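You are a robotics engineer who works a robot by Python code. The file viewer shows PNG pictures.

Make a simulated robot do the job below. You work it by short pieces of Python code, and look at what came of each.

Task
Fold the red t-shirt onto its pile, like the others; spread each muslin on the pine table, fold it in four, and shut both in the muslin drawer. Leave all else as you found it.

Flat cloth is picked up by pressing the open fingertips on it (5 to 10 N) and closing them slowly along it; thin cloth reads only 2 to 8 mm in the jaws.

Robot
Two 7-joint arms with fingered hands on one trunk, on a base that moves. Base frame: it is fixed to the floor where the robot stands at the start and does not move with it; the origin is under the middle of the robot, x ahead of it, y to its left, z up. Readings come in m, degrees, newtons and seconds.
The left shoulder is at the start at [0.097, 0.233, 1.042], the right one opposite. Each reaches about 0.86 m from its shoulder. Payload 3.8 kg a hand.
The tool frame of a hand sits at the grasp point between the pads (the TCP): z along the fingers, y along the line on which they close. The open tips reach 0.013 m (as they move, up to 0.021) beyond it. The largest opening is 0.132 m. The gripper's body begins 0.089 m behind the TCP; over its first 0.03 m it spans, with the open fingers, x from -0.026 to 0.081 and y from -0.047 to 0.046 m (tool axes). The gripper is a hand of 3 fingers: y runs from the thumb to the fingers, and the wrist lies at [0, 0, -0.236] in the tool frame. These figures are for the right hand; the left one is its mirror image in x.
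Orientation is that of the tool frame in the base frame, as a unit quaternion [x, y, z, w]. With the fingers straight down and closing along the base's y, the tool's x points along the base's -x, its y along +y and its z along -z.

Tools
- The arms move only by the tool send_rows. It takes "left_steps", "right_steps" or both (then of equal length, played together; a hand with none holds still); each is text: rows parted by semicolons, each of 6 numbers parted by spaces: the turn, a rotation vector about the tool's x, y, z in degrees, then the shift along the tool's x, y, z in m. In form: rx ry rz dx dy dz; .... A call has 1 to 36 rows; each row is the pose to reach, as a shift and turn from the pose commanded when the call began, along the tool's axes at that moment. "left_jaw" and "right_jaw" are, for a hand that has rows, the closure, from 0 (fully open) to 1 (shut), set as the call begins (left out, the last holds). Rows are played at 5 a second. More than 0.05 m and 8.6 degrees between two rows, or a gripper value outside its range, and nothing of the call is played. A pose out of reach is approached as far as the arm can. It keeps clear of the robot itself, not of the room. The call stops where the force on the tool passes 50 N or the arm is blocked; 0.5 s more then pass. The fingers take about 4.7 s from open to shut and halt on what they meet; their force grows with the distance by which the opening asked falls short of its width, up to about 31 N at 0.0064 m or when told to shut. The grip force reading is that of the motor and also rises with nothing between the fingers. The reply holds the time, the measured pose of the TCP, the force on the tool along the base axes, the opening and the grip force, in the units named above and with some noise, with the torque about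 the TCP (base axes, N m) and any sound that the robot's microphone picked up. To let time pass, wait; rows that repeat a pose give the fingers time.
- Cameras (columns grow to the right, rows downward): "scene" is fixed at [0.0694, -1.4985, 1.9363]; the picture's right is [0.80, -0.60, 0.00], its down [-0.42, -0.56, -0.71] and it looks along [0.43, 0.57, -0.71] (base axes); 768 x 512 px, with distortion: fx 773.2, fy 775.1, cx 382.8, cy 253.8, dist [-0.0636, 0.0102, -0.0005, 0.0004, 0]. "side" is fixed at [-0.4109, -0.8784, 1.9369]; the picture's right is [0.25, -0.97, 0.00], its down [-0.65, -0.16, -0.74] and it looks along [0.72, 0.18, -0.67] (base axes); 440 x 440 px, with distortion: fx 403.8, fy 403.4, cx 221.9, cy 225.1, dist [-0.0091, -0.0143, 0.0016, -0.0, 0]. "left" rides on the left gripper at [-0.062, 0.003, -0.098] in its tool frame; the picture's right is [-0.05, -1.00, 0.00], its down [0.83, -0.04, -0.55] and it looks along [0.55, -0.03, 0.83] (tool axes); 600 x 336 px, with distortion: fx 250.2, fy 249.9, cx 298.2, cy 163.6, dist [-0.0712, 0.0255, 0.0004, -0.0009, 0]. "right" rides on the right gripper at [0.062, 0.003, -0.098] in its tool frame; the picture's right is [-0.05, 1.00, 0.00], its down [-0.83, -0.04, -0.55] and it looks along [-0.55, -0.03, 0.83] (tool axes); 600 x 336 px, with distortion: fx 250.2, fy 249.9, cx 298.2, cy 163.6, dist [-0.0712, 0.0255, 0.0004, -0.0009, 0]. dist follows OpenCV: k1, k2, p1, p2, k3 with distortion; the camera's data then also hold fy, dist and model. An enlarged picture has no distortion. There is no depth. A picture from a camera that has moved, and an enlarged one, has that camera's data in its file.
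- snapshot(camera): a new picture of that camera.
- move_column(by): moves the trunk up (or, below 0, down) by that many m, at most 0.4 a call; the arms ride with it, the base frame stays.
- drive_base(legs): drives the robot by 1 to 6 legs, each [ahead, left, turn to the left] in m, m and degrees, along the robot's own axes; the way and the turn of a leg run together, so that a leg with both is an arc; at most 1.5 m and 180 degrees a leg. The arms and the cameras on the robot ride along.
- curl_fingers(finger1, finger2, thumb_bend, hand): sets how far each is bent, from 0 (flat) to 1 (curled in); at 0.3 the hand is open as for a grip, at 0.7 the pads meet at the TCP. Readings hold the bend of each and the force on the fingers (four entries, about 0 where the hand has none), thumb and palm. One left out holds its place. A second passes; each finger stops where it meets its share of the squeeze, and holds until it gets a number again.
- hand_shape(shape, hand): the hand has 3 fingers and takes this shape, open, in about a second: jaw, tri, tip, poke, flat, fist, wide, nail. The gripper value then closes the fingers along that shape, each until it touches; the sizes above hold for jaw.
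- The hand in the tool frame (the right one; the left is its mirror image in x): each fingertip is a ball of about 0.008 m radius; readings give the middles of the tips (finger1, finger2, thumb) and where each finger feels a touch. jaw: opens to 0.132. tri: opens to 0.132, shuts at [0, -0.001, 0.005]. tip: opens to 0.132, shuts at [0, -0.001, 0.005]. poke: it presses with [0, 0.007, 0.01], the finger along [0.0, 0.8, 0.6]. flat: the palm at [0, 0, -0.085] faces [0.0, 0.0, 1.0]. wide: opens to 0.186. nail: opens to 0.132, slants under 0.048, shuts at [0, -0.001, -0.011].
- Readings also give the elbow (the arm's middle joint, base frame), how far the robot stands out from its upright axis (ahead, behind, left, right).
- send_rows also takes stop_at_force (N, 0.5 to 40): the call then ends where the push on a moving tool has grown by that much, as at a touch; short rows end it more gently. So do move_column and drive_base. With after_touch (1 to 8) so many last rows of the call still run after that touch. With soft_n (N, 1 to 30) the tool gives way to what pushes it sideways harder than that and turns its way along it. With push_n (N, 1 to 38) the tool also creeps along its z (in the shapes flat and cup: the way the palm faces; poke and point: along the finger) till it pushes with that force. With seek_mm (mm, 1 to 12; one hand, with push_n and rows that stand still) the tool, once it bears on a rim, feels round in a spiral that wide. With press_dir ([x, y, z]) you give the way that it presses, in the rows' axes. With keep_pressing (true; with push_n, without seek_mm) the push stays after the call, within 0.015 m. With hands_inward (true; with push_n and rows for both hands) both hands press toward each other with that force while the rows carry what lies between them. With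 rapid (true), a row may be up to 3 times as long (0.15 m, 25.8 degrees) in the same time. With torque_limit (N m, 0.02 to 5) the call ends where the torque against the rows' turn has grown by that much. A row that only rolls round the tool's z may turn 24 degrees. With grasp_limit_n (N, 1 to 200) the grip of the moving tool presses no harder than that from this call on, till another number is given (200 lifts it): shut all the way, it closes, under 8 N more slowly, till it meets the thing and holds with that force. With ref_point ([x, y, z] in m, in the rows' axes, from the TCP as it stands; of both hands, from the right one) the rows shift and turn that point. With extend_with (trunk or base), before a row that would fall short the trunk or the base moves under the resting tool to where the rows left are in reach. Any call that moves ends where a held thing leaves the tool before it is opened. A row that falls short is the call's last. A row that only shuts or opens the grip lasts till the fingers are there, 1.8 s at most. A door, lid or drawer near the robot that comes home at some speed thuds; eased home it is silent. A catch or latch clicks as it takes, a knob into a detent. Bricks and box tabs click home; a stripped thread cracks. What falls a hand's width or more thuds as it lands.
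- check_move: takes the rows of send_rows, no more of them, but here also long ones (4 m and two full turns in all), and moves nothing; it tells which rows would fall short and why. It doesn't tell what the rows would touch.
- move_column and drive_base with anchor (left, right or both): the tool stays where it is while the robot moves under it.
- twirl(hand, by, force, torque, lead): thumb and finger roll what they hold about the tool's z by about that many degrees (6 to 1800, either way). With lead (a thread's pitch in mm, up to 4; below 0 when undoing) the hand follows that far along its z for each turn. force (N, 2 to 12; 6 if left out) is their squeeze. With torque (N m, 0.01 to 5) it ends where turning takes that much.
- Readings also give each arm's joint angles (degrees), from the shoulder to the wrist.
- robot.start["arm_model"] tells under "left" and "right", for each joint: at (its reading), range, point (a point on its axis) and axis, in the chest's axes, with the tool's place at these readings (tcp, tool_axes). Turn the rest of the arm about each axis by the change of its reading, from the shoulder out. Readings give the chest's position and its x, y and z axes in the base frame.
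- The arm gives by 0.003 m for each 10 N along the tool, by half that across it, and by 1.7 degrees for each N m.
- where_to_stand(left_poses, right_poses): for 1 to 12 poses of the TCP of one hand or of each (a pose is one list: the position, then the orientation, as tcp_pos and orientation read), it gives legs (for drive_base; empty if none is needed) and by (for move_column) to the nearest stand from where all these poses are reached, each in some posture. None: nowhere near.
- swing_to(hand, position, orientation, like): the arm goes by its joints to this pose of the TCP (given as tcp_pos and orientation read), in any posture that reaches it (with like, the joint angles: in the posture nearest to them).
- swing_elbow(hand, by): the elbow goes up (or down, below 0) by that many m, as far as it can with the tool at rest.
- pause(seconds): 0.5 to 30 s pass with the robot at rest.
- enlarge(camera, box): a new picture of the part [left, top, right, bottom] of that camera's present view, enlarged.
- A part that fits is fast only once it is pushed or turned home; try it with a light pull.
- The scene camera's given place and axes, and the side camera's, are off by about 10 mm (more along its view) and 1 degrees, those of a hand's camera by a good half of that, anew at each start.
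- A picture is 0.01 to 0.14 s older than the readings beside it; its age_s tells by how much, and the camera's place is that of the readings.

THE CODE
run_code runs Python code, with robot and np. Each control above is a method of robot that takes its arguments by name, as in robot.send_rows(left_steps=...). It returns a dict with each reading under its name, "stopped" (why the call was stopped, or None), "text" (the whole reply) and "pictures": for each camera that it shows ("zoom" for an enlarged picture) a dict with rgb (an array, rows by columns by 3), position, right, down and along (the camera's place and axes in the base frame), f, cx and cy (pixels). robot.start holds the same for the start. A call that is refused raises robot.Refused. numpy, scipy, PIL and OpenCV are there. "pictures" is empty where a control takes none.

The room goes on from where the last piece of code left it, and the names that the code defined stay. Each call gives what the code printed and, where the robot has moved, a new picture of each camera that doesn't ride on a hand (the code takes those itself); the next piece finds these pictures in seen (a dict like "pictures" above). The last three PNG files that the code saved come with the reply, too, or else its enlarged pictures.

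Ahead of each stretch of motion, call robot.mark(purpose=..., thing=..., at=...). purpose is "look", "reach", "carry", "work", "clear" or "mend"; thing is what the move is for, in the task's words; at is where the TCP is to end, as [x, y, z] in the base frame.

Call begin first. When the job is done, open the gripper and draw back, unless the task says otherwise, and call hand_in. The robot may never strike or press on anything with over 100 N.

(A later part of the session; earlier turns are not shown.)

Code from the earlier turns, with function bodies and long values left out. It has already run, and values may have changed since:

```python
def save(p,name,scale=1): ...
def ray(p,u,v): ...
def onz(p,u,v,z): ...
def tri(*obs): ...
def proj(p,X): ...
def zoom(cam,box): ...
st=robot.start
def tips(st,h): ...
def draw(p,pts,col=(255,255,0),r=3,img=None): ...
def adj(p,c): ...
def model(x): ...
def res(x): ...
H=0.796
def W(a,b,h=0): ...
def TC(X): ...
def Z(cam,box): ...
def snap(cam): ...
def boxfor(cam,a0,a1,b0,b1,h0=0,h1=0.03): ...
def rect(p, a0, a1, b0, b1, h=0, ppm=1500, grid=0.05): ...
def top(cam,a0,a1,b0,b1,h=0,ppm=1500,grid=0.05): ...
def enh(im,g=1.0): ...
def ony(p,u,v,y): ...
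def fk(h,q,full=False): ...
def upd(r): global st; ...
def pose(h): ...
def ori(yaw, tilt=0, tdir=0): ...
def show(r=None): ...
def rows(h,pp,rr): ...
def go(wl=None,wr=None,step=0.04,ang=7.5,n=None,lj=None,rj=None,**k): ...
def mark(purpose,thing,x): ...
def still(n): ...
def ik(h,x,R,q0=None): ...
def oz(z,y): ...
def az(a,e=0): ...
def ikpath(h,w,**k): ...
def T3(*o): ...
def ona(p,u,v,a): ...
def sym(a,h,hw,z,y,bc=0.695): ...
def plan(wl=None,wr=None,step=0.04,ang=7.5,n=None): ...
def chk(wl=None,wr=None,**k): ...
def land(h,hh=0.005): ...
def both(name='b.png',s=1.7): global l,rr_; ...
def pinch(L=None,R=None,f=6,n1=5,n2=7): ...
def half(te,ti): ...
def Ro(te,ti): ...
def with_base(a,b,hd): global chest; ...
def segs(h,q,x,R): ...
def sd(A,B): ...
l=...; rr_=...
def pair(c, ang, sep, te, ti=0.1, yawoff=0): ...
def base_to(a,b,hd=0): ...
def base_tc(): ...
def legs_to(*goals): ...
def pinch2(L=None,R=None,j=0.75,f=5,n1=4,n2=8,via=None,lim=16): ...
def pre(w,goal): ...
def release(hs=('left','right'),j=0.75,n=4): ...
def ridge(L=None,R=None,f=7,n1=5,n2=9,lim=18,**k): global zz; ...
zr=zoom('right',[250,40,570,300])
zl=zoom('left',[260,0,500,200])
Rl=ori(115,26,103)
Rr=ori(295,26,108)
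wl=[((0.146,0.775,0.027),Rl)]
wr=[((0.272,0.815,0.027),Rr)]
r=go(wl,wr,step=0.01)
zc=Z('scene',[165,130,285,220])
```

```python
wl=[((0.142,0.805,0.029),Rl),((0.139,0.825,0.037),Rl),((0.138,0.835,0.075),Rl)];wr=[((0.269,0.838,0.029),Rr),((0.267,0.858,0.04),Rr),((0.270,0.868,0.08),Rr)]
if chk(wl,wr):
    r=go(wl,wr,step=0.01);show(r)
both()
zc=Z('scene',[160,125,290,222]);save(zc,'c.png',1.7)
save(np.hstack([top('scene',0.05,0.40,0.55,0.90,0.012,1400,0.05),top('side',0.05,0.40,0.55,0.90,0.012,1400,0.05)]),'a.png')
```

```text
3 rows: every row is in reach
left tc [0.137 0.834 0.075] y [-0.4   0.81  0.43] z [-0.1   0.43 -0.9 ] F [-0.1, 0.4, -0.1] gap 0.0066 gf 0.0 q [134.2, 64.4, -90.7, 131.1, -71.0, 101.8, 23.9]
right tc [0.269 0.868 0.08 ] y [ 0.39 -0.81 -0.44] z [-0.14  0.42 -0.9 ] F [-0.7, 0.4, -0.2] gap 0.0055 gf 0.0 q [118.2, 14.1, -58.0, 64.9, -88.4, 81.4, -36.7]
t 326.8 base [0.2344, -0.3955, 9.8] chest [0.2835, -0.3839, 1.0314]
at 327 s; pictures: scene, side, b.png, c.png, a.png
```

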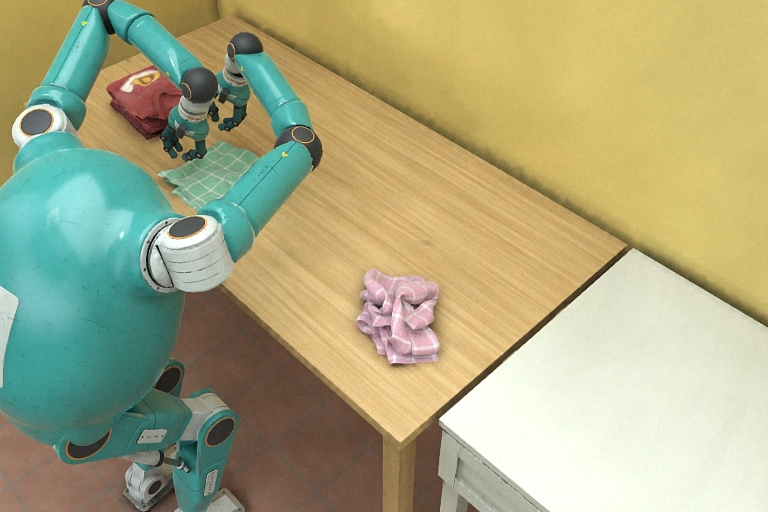

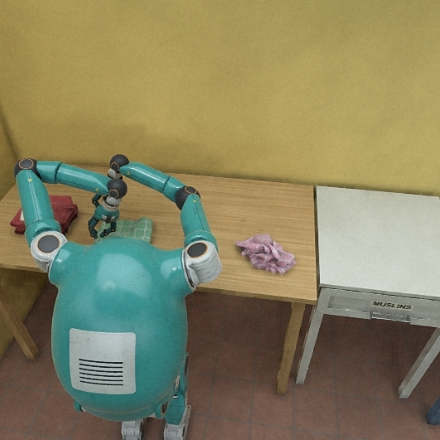

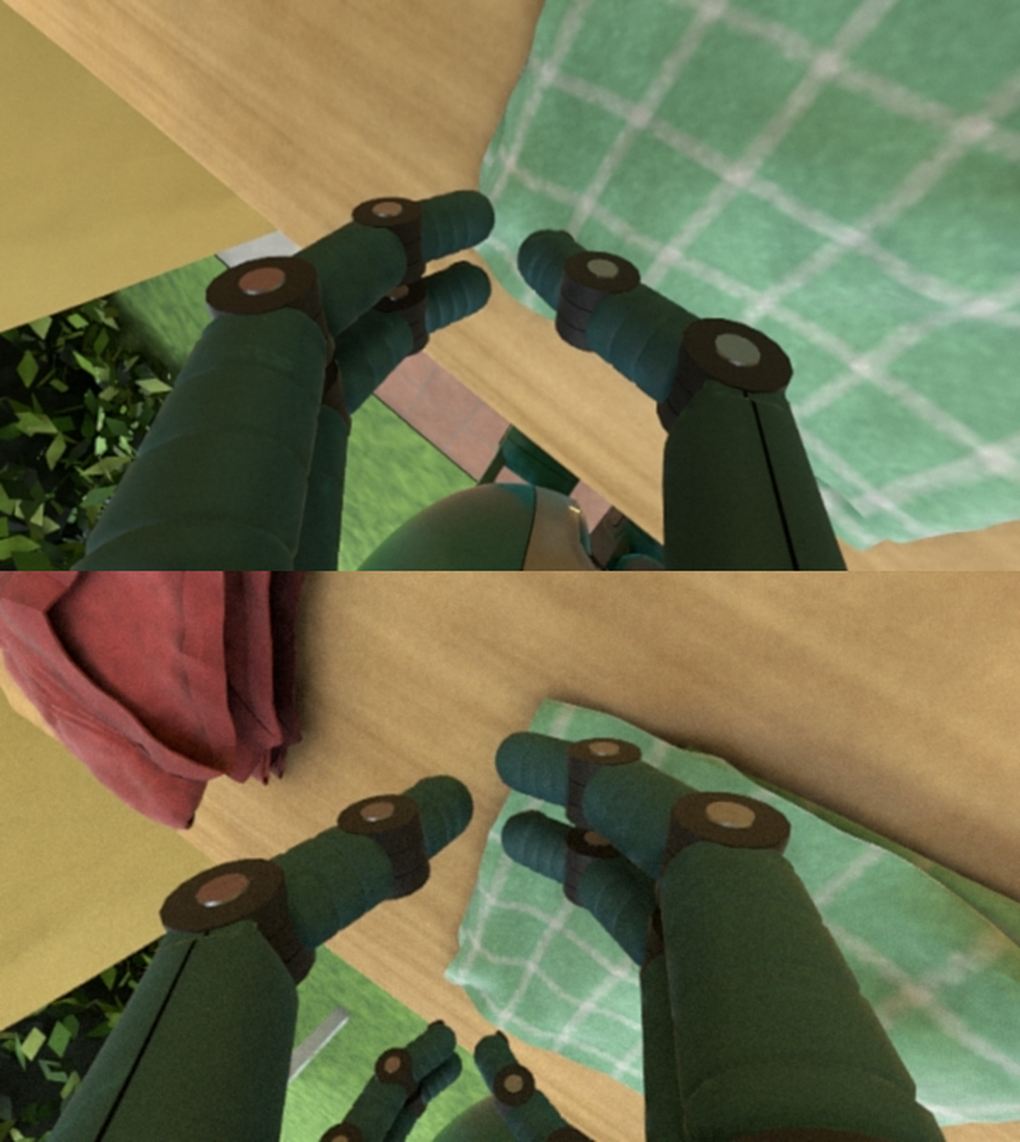

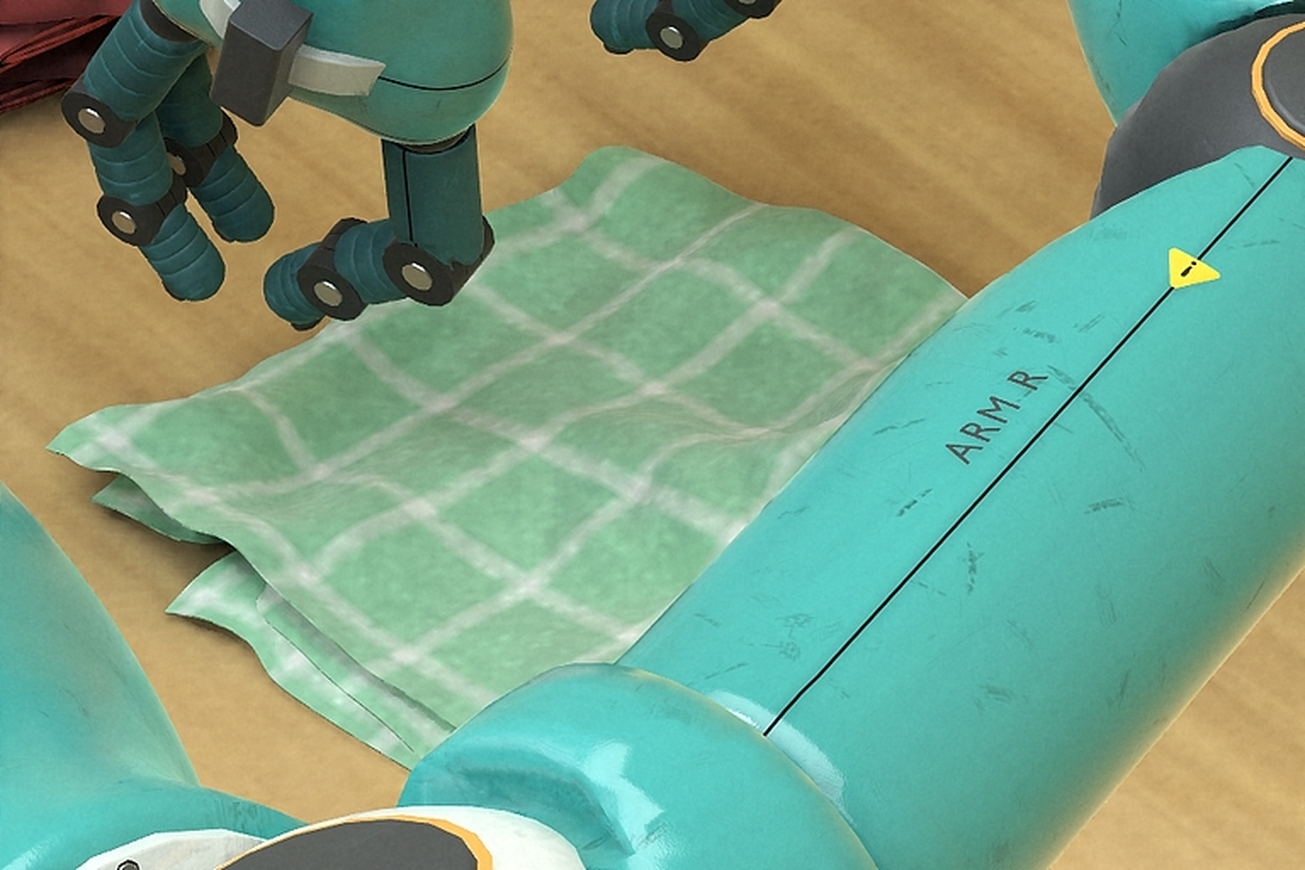

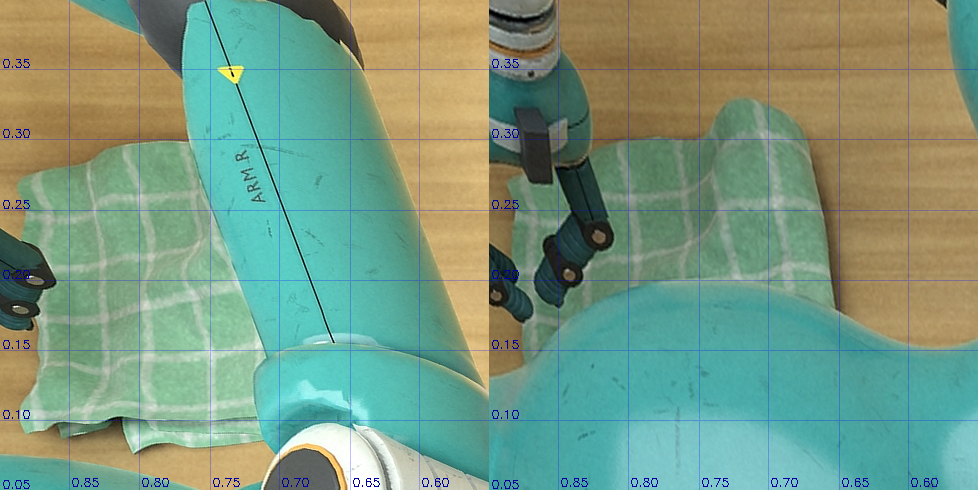

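```python
wl=[((0.130,0.843,0.05),ori(112)),((0.128,0.842,0.023),ori(112))];wr=[((0.262,0.852,0.05),ori(292)),((0.258,0.852,0.023),ori(292))]
print(chk(wl,wr))
save(np.hstack([rect(l,0.05,0.33,0.76,0.92,0.012,2500,0.02),rect(rr_,0.05,0.33,0.76,0.92,0.012,2500,0.02),top('scene',0.05,0.33,0.76,0.92,0.012,2500,0.02)]),'c.png',1.2)
```

```text
5 rows: every row is in reach
True
at 327 s; pictures: scene, side, c.png
```

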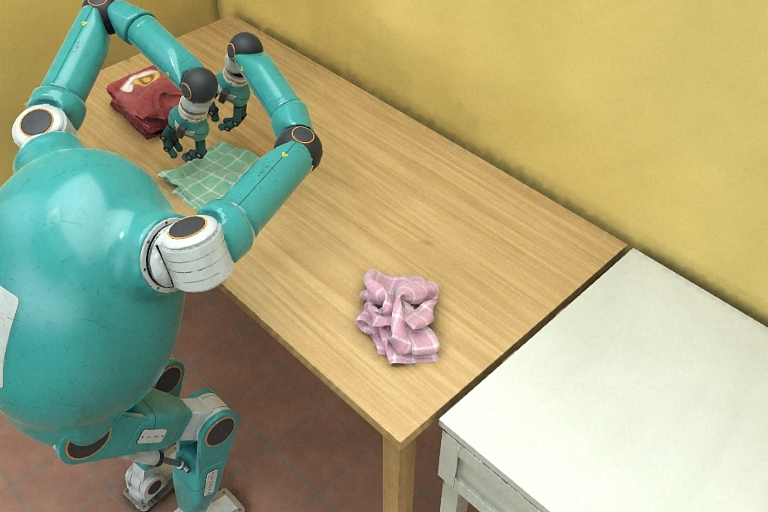

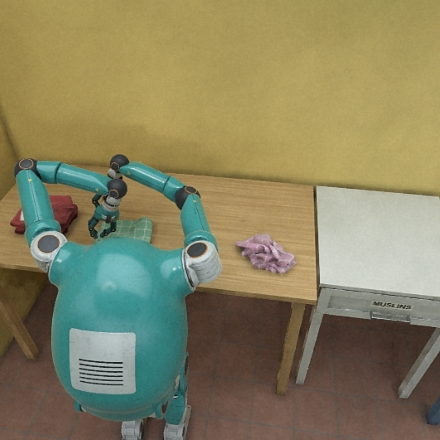

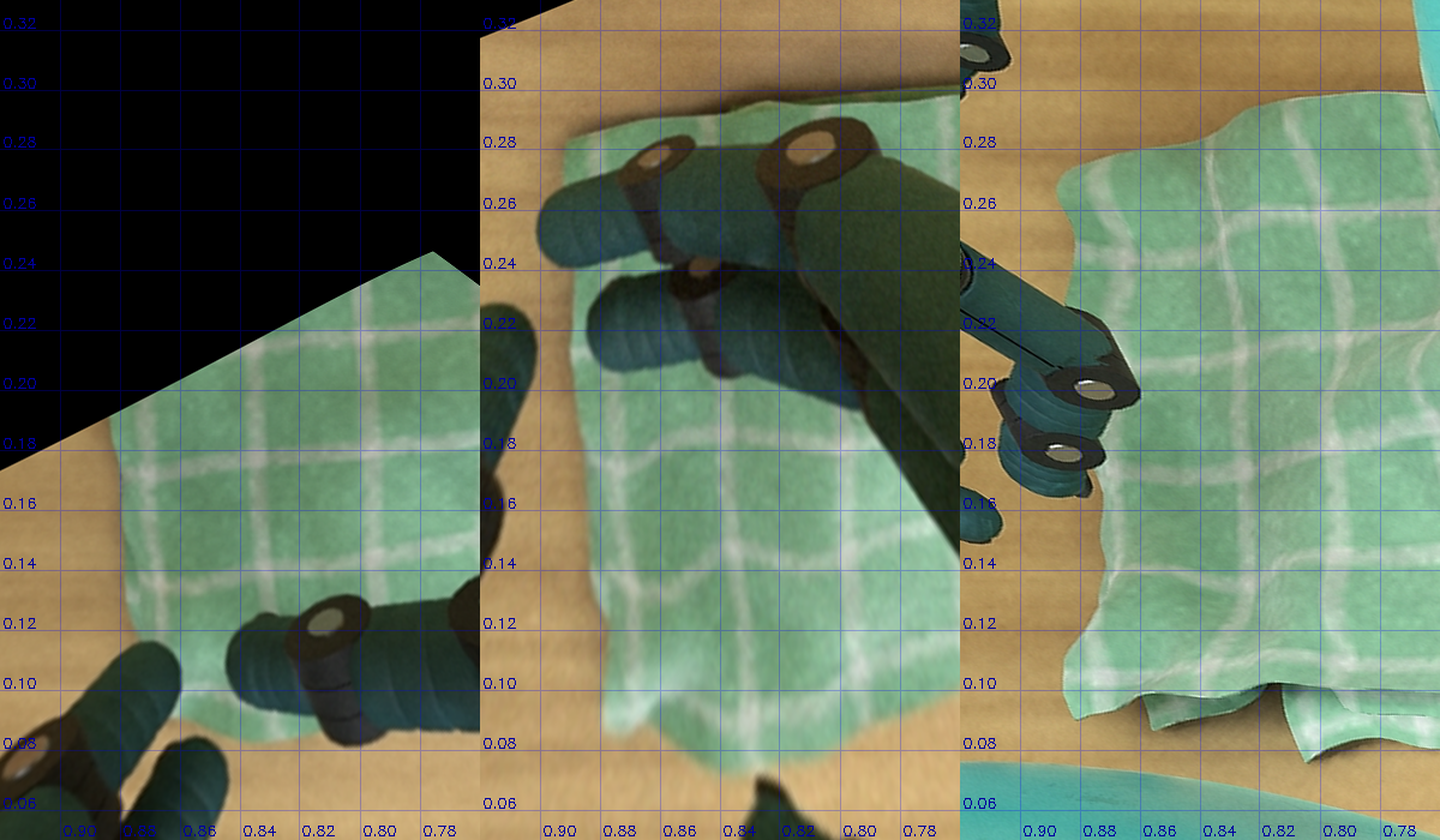

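```python
wl=[((0.128,0.843,0.055),ori(109)),((0.125,0.844,0.042),ori(108)),((0.125,0.844,0.021),ori(108))];wr=[((0.263,0.857,0.058),ori(289)),((0.261,0.856,0.042),ori(288)),((0.261,0.856,0.021),ori(288))]
if chk(wl,wr):
    mark('mend','green muslin',(0.261,0.856,0.017))
    ridge(wl,wr,lj=0.71,rj=0.73,n=7)
zc=Z('scene',[160,125,290,222]);save(zc,'c.png',1.5)
```

```text
5 rows: every row is in reach
pressed [(array([0.125, 0.843, 0.018]), [0.2, 0.5, 7.9]), (array([0.261, 0.856, 0.016]), [0.3, 0.0, 6.1])]
left tc [0.126 0.843 0.017] y [-0.31  0.95 -0.  ] z [ 0.  0. -1.] F [0.9, -0.1, 5.7] gap 0.0048 gf 17.9 q [123.3, 88.2, -90.0, 143.9, -84.2, 76.4, 5.7]
right tc [0.261 0.856 0.016] y [ 0.31 -0.95 -0.01] z [-0.    0.01 -1.  ] F [-1.0, -0.1, 6.3] gap 0.0 gf 17.5 q [125.6, 0.1, -70.8, 47.8, -93.1, 92.2, -30.2]
t 334.5 base [0.2344, -0.3955, 9.8] chest [0.2833, -0.3845, 1.0306]
[[-0.0114, 0.0019, 0.0045], [0.0112, 0.0007, 0.0035], [0.0002, -0.0154, 0.0034]]
[[0.012, 0.003, 0.0043], [-0.0127, 0.0042, 0.0052], [-0.0002, -0.0084, 0.004]]
at 335 s; pictures: scene, side, a.png, c.png
```

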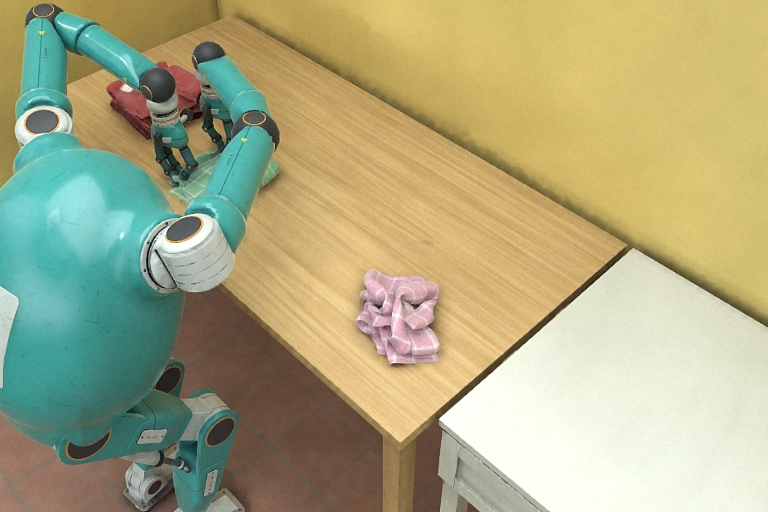

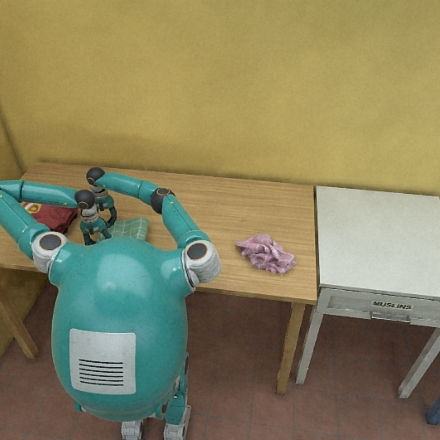

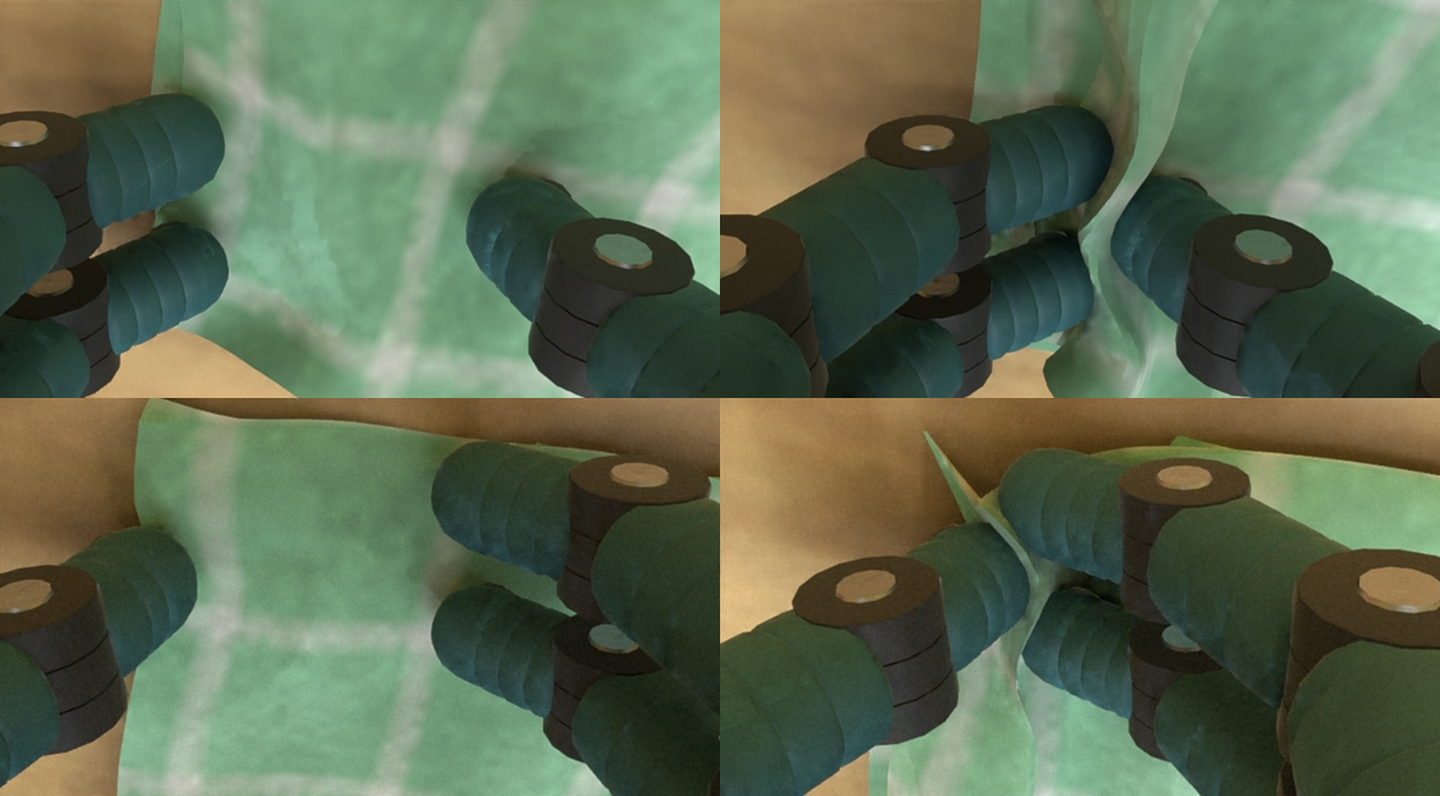

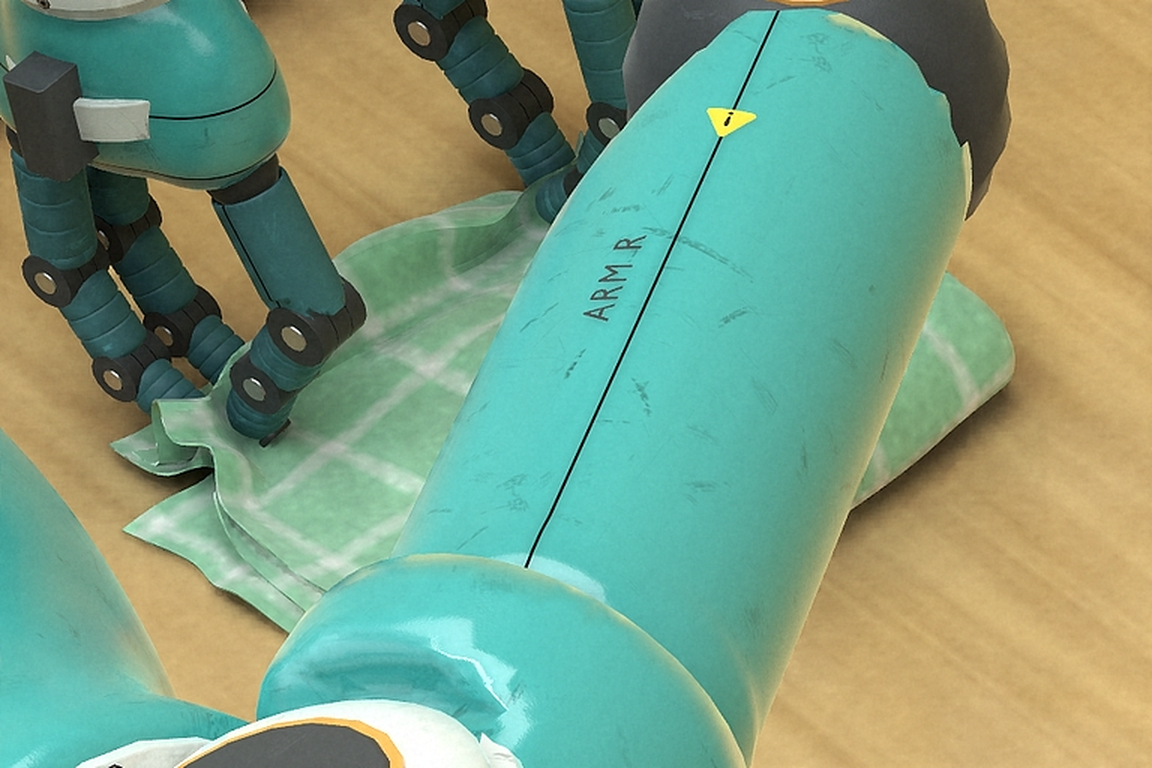

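```python
wl=[((0.127,0.828,0.06),ori(108,3,90)),((0.131,0.775,0.112),ori(108,8,90)),((0.135,0.705,0.142),ori(108,10,90))]
wr=[((0.262,0.843,0.06),ori(288,4,100)),((0.266,0.793,0.112),ori(288,9,100)),((0.270,0.725,0.142),ori(288,11,100))]
if chk(wl,wr):
    mark('mend','green muslin',(0.27,0.725,0.142))
    r=go(wl,wr,step=0.02);show(r)
both()
zc=Z('scene',[160,125,290,222]);save(zc,'c.png',1.5)
save(np.hstack([top('scene',0.05,0.40,0.55,0.90,0.012,1400,0.05),top('side',0.05,0.40,0.55,0.90,0.012,1400,0.05)]),'a.png')
```

```text
5 rows: every row is in reach
left tc [0.134 0.706 0.14 ] y [-0.31  0.94  0.17] z [-0.01  0.17 -0.99] F [-0.1, 0.6, 0.1] gap 0.0046 gf 18.0 q [144.3, 54.6, -81.9, 124.4, -61.3, 92.2, 22.9]
right tc [0.27  0.725 0.14 ] y [ 0.31 -0.93 -0.18] z [-0.03  0.18 -0.98] F [-0.4, 0.2, -0.5] gap 0.0 gf 18.1 q [122.8, 32.3, -58.3, 86.2, -83.6, 97.5, -21.5]
t 337.0 base [0.2344, -0.3955, 9.8] chest [0.2836, -0.3842, 1.0309]
at 337 s; pictures: scene, side, b.png, c.png, a.png
```

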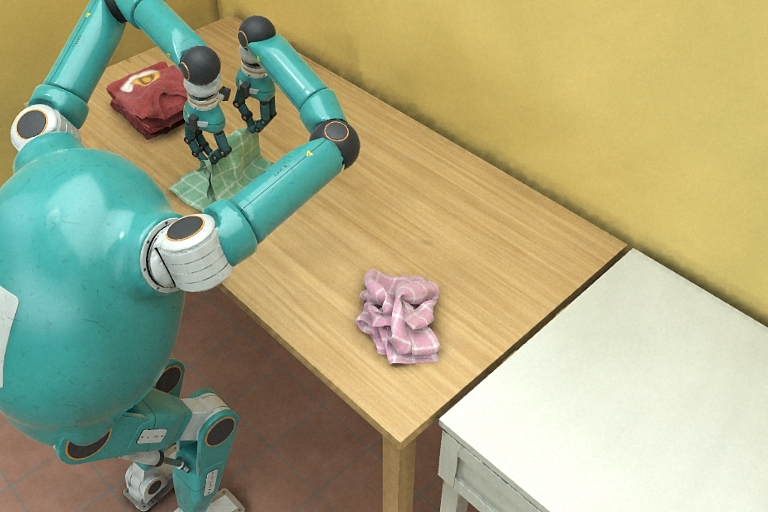

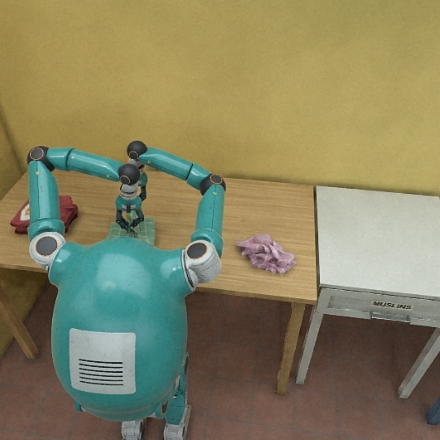

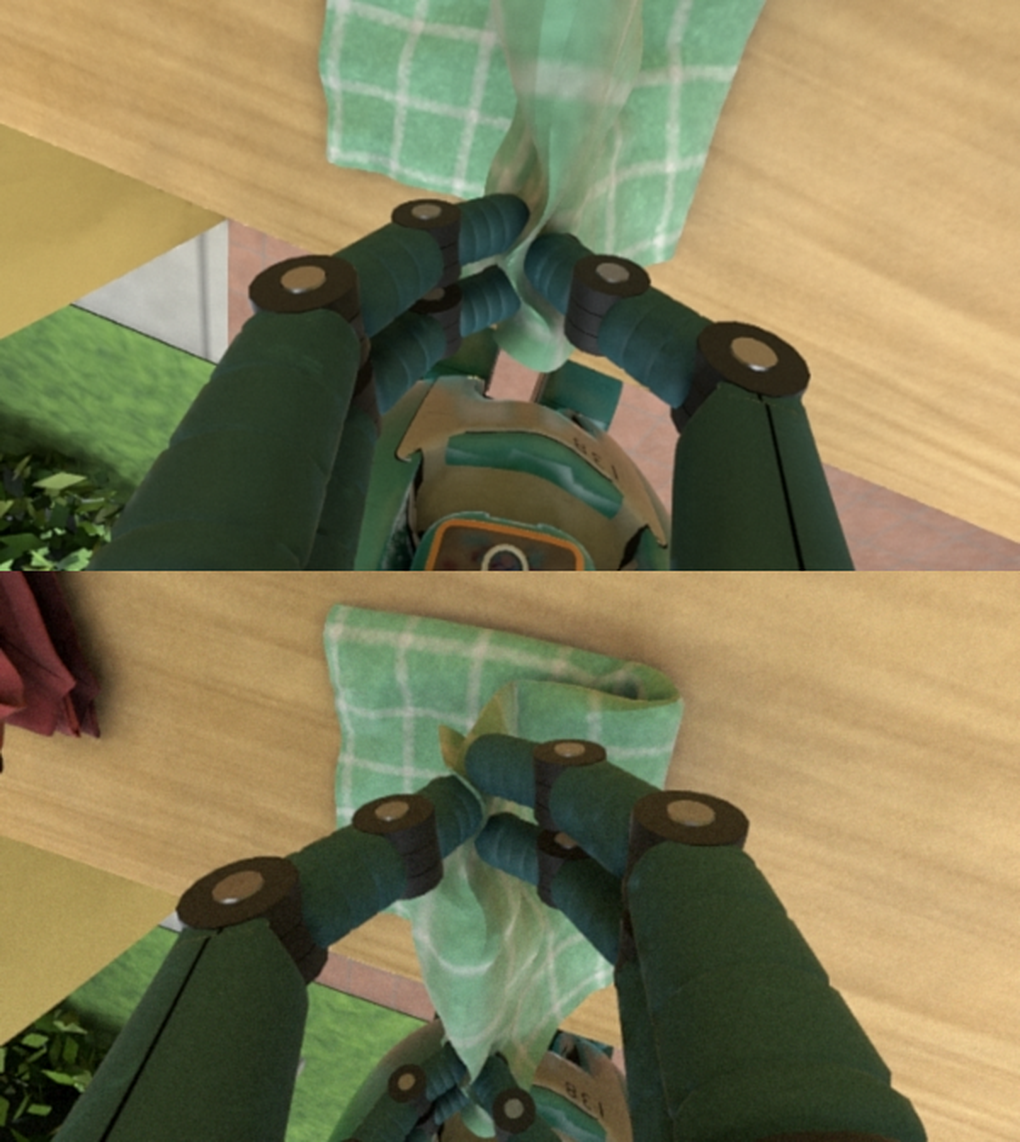

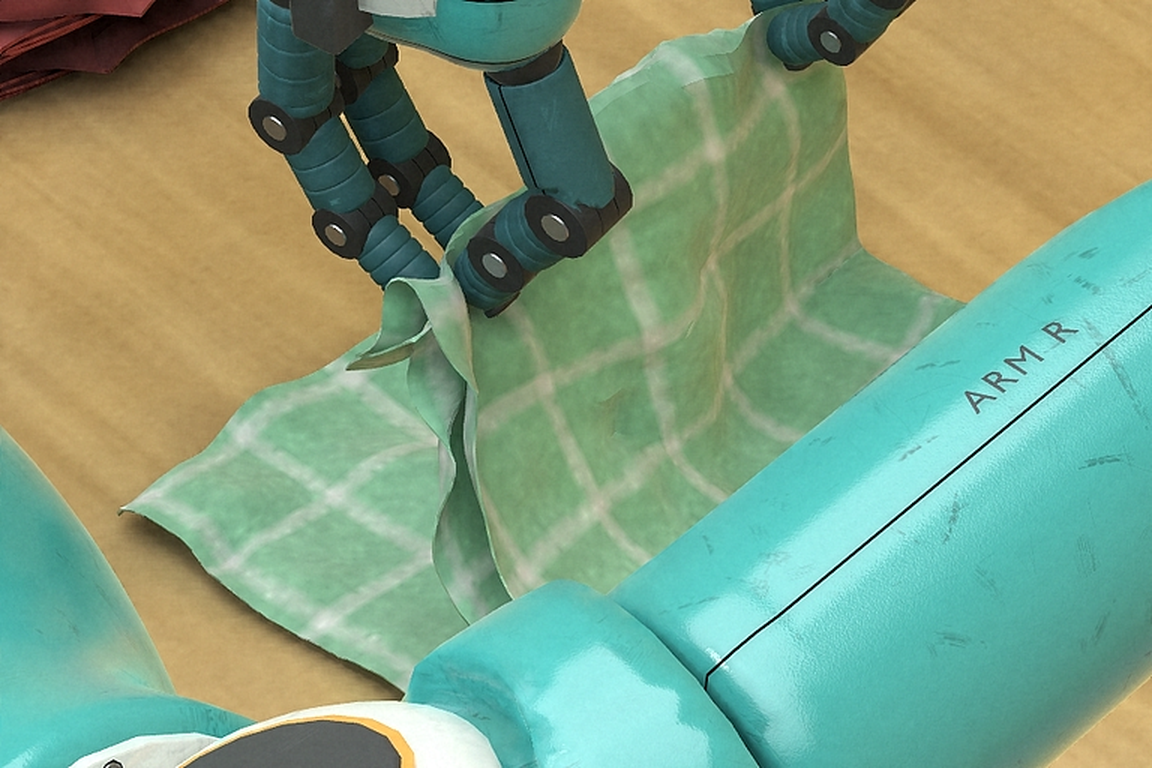

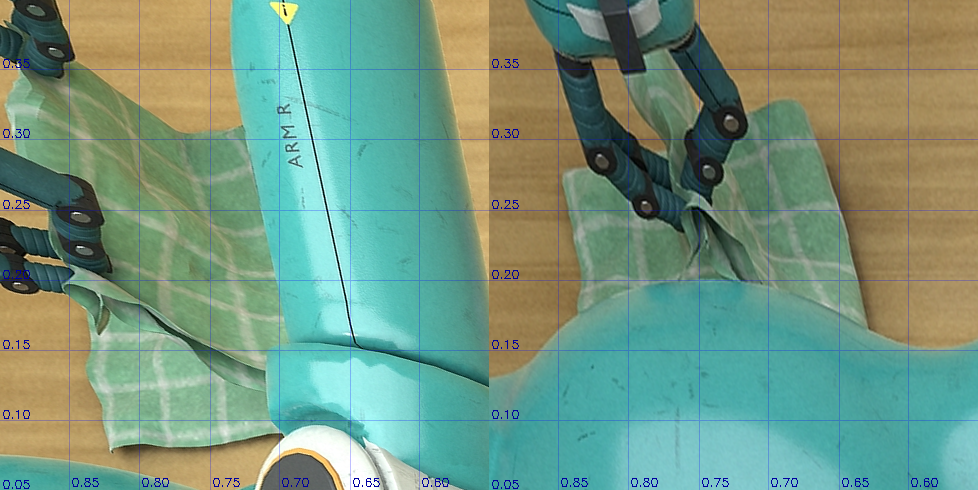

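```python
wl=[((0.137,0.69,0.145),ori(108,10,90)),((0.130,0.745,0.095),ori(108,10,90)),((0.124,0.783,0.036),ori(110,10,90))]
wr=[((0.272,0.69,0.155),ori(288,11,100)),((0.265,0.765,0.10),ori(288,11,100)),((0.257,0.806,0.036),ori(290,11,100))]
if chk(wl,wr):
    mark('mend','green muslin',(0.257,0.806,0.036))
    r=go(wl,wr,step=0.02);show(r)
both()
zc=Z('scene',[160,125,290,222]);save(zc,'c.png',1.5)
save(np.hstack([top('scene',0.05,0.40,0.55,0.90,0.012,1400,0.05),top('side',0.05,0.40,0.55,0.90,0.012,1400,0.05)]),'a.png')
```

```text
6 rows: every row is in reach
left tc [0.124 0.783 0.036] y [-0.34  0.93  0.16] z [ 0.    0.17 -0.98] F [-0.2, 0.4, 0.3] gap 0.0046 gf 17.9 q [131.4, 65.9, -90.1, 139.6, -79.7, 85.1, 25.7]
right tc [0.257 0.806 0.035] y [ 0.34 -0.92 -0.19] z [-0.04  0.19 -0.98] F [-0.4, -0.1, 0.0] gap 0.0 gf 18.2 q [117.8, 18.8, -65.8, 77.0, -92.7, 87.3, -23.4]
t 340.0 base [0.2344, -0.3956, 9.8] chest [0.2834, -0.3841, 1.0311]
at 340 s; pictures: scene, side, b.png, c.png, a.png
```

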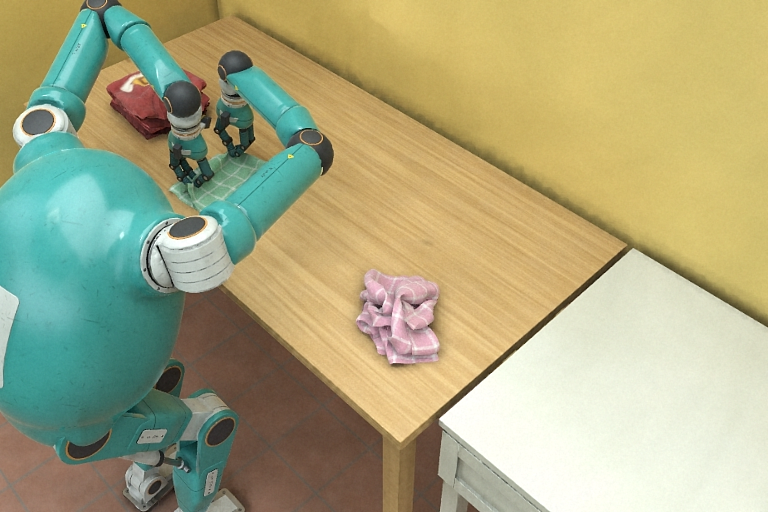

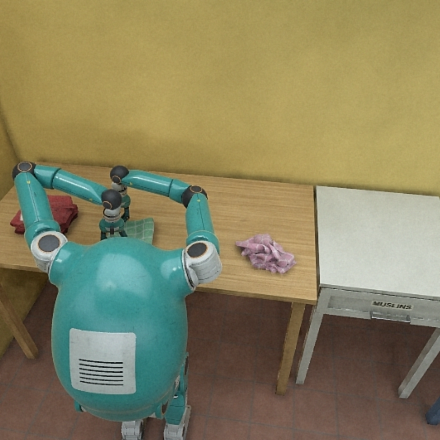

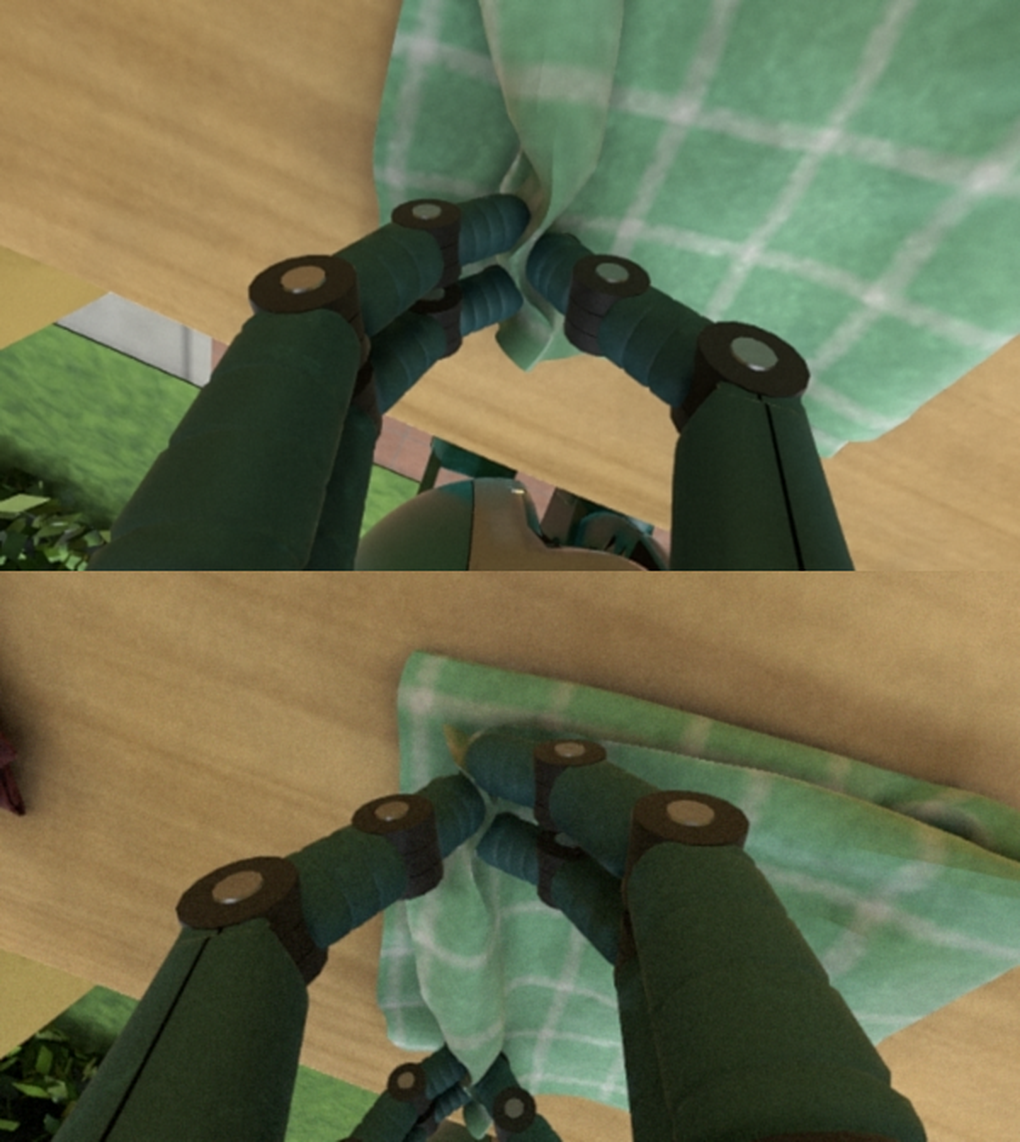

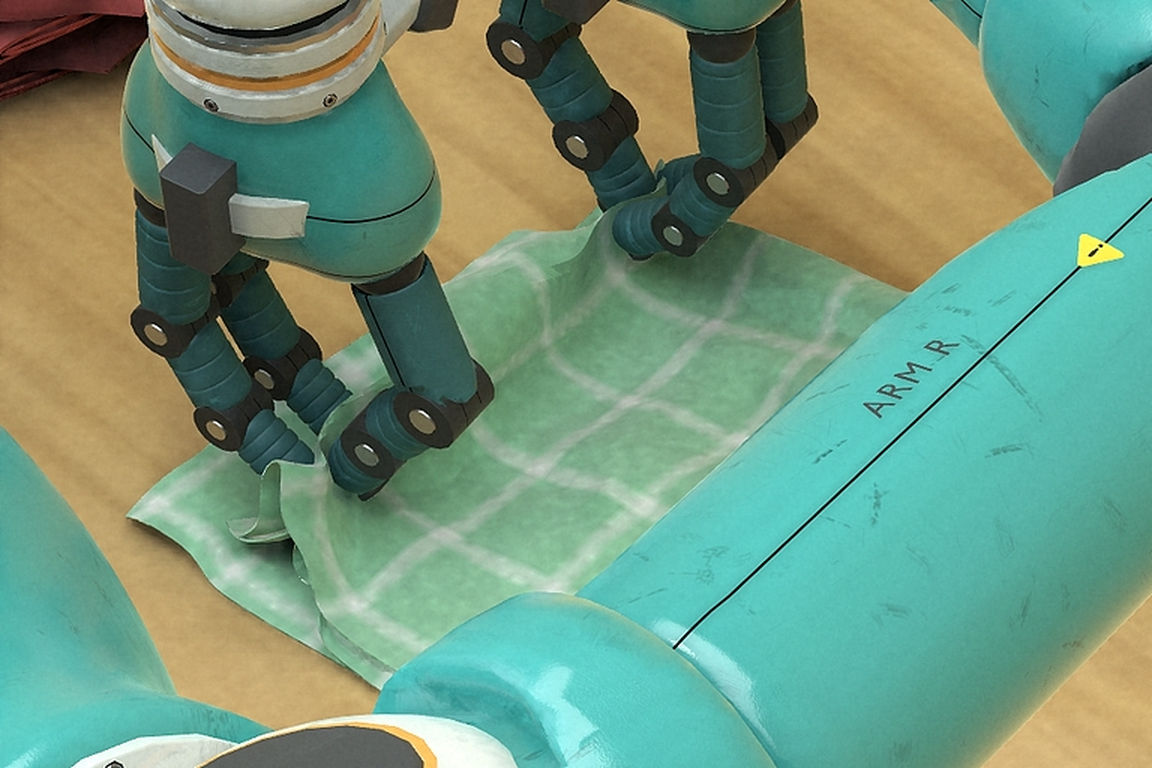

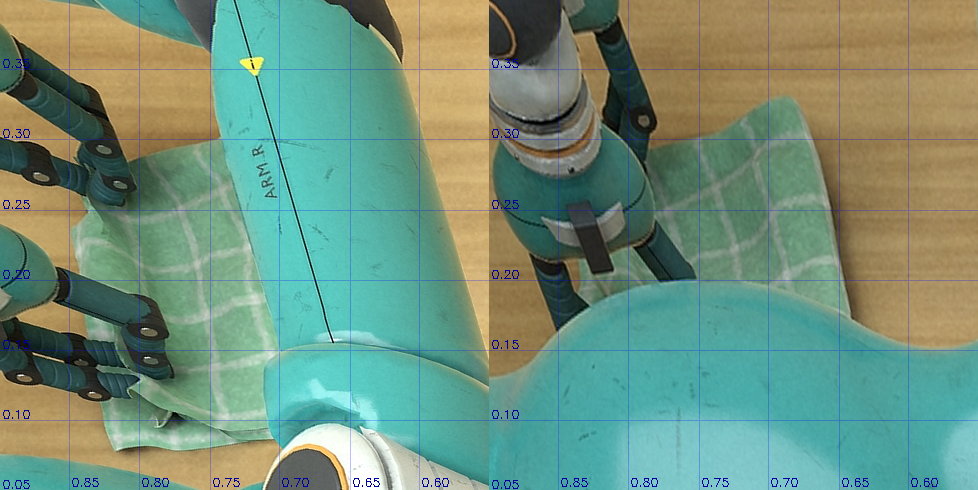

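```python
wl=[((0.124,0.785,0.06),None),((0.135,0.775,0.12),None)];wr=[((0.257,0.808,0.06),None),((0.275,0.785,0.12),None)]
mark('clear','green muslin',(0.275,0.785,0.12))
release(j=0.78,n=3)
r=go(wl,wr,step=0.02);show(r)
both()
zc=Z('scene',[160,125,290,222]);save(zc,'c.png',1.5)
zp=Z('scene',[335,255,465,375]);save(zp,'a.png',1.8)
```

```text
left tc [0.135 0.775 0.119] y [-0.34  0.93  0.16] z [ 0.    0.17 -0.98] F [-0.2, 0.5, 0.0] gap 0.0286 gf 0.0 q [140.8, 67.5, -83.9, 133.0, -65.5, 91.9, 19.7]
right tc [0.275 0.785 0.12 ] y [ 0.34 -0.92 -0.19] z [-0.04  0.19 -0.98] F [-0.3, 0.1, 0.0] gap 0.0286 gf 0.0 q [124.6, 22.4, -60.8, 74.4, -86.7, 94.5, -26.1]
t 342.9 base [0.2344, -0.3955, 9.8] chest [0.2834, -0.3839, 1.0311]
at 343 s; pictures: scene, side, b.png, c.png, a.png
```

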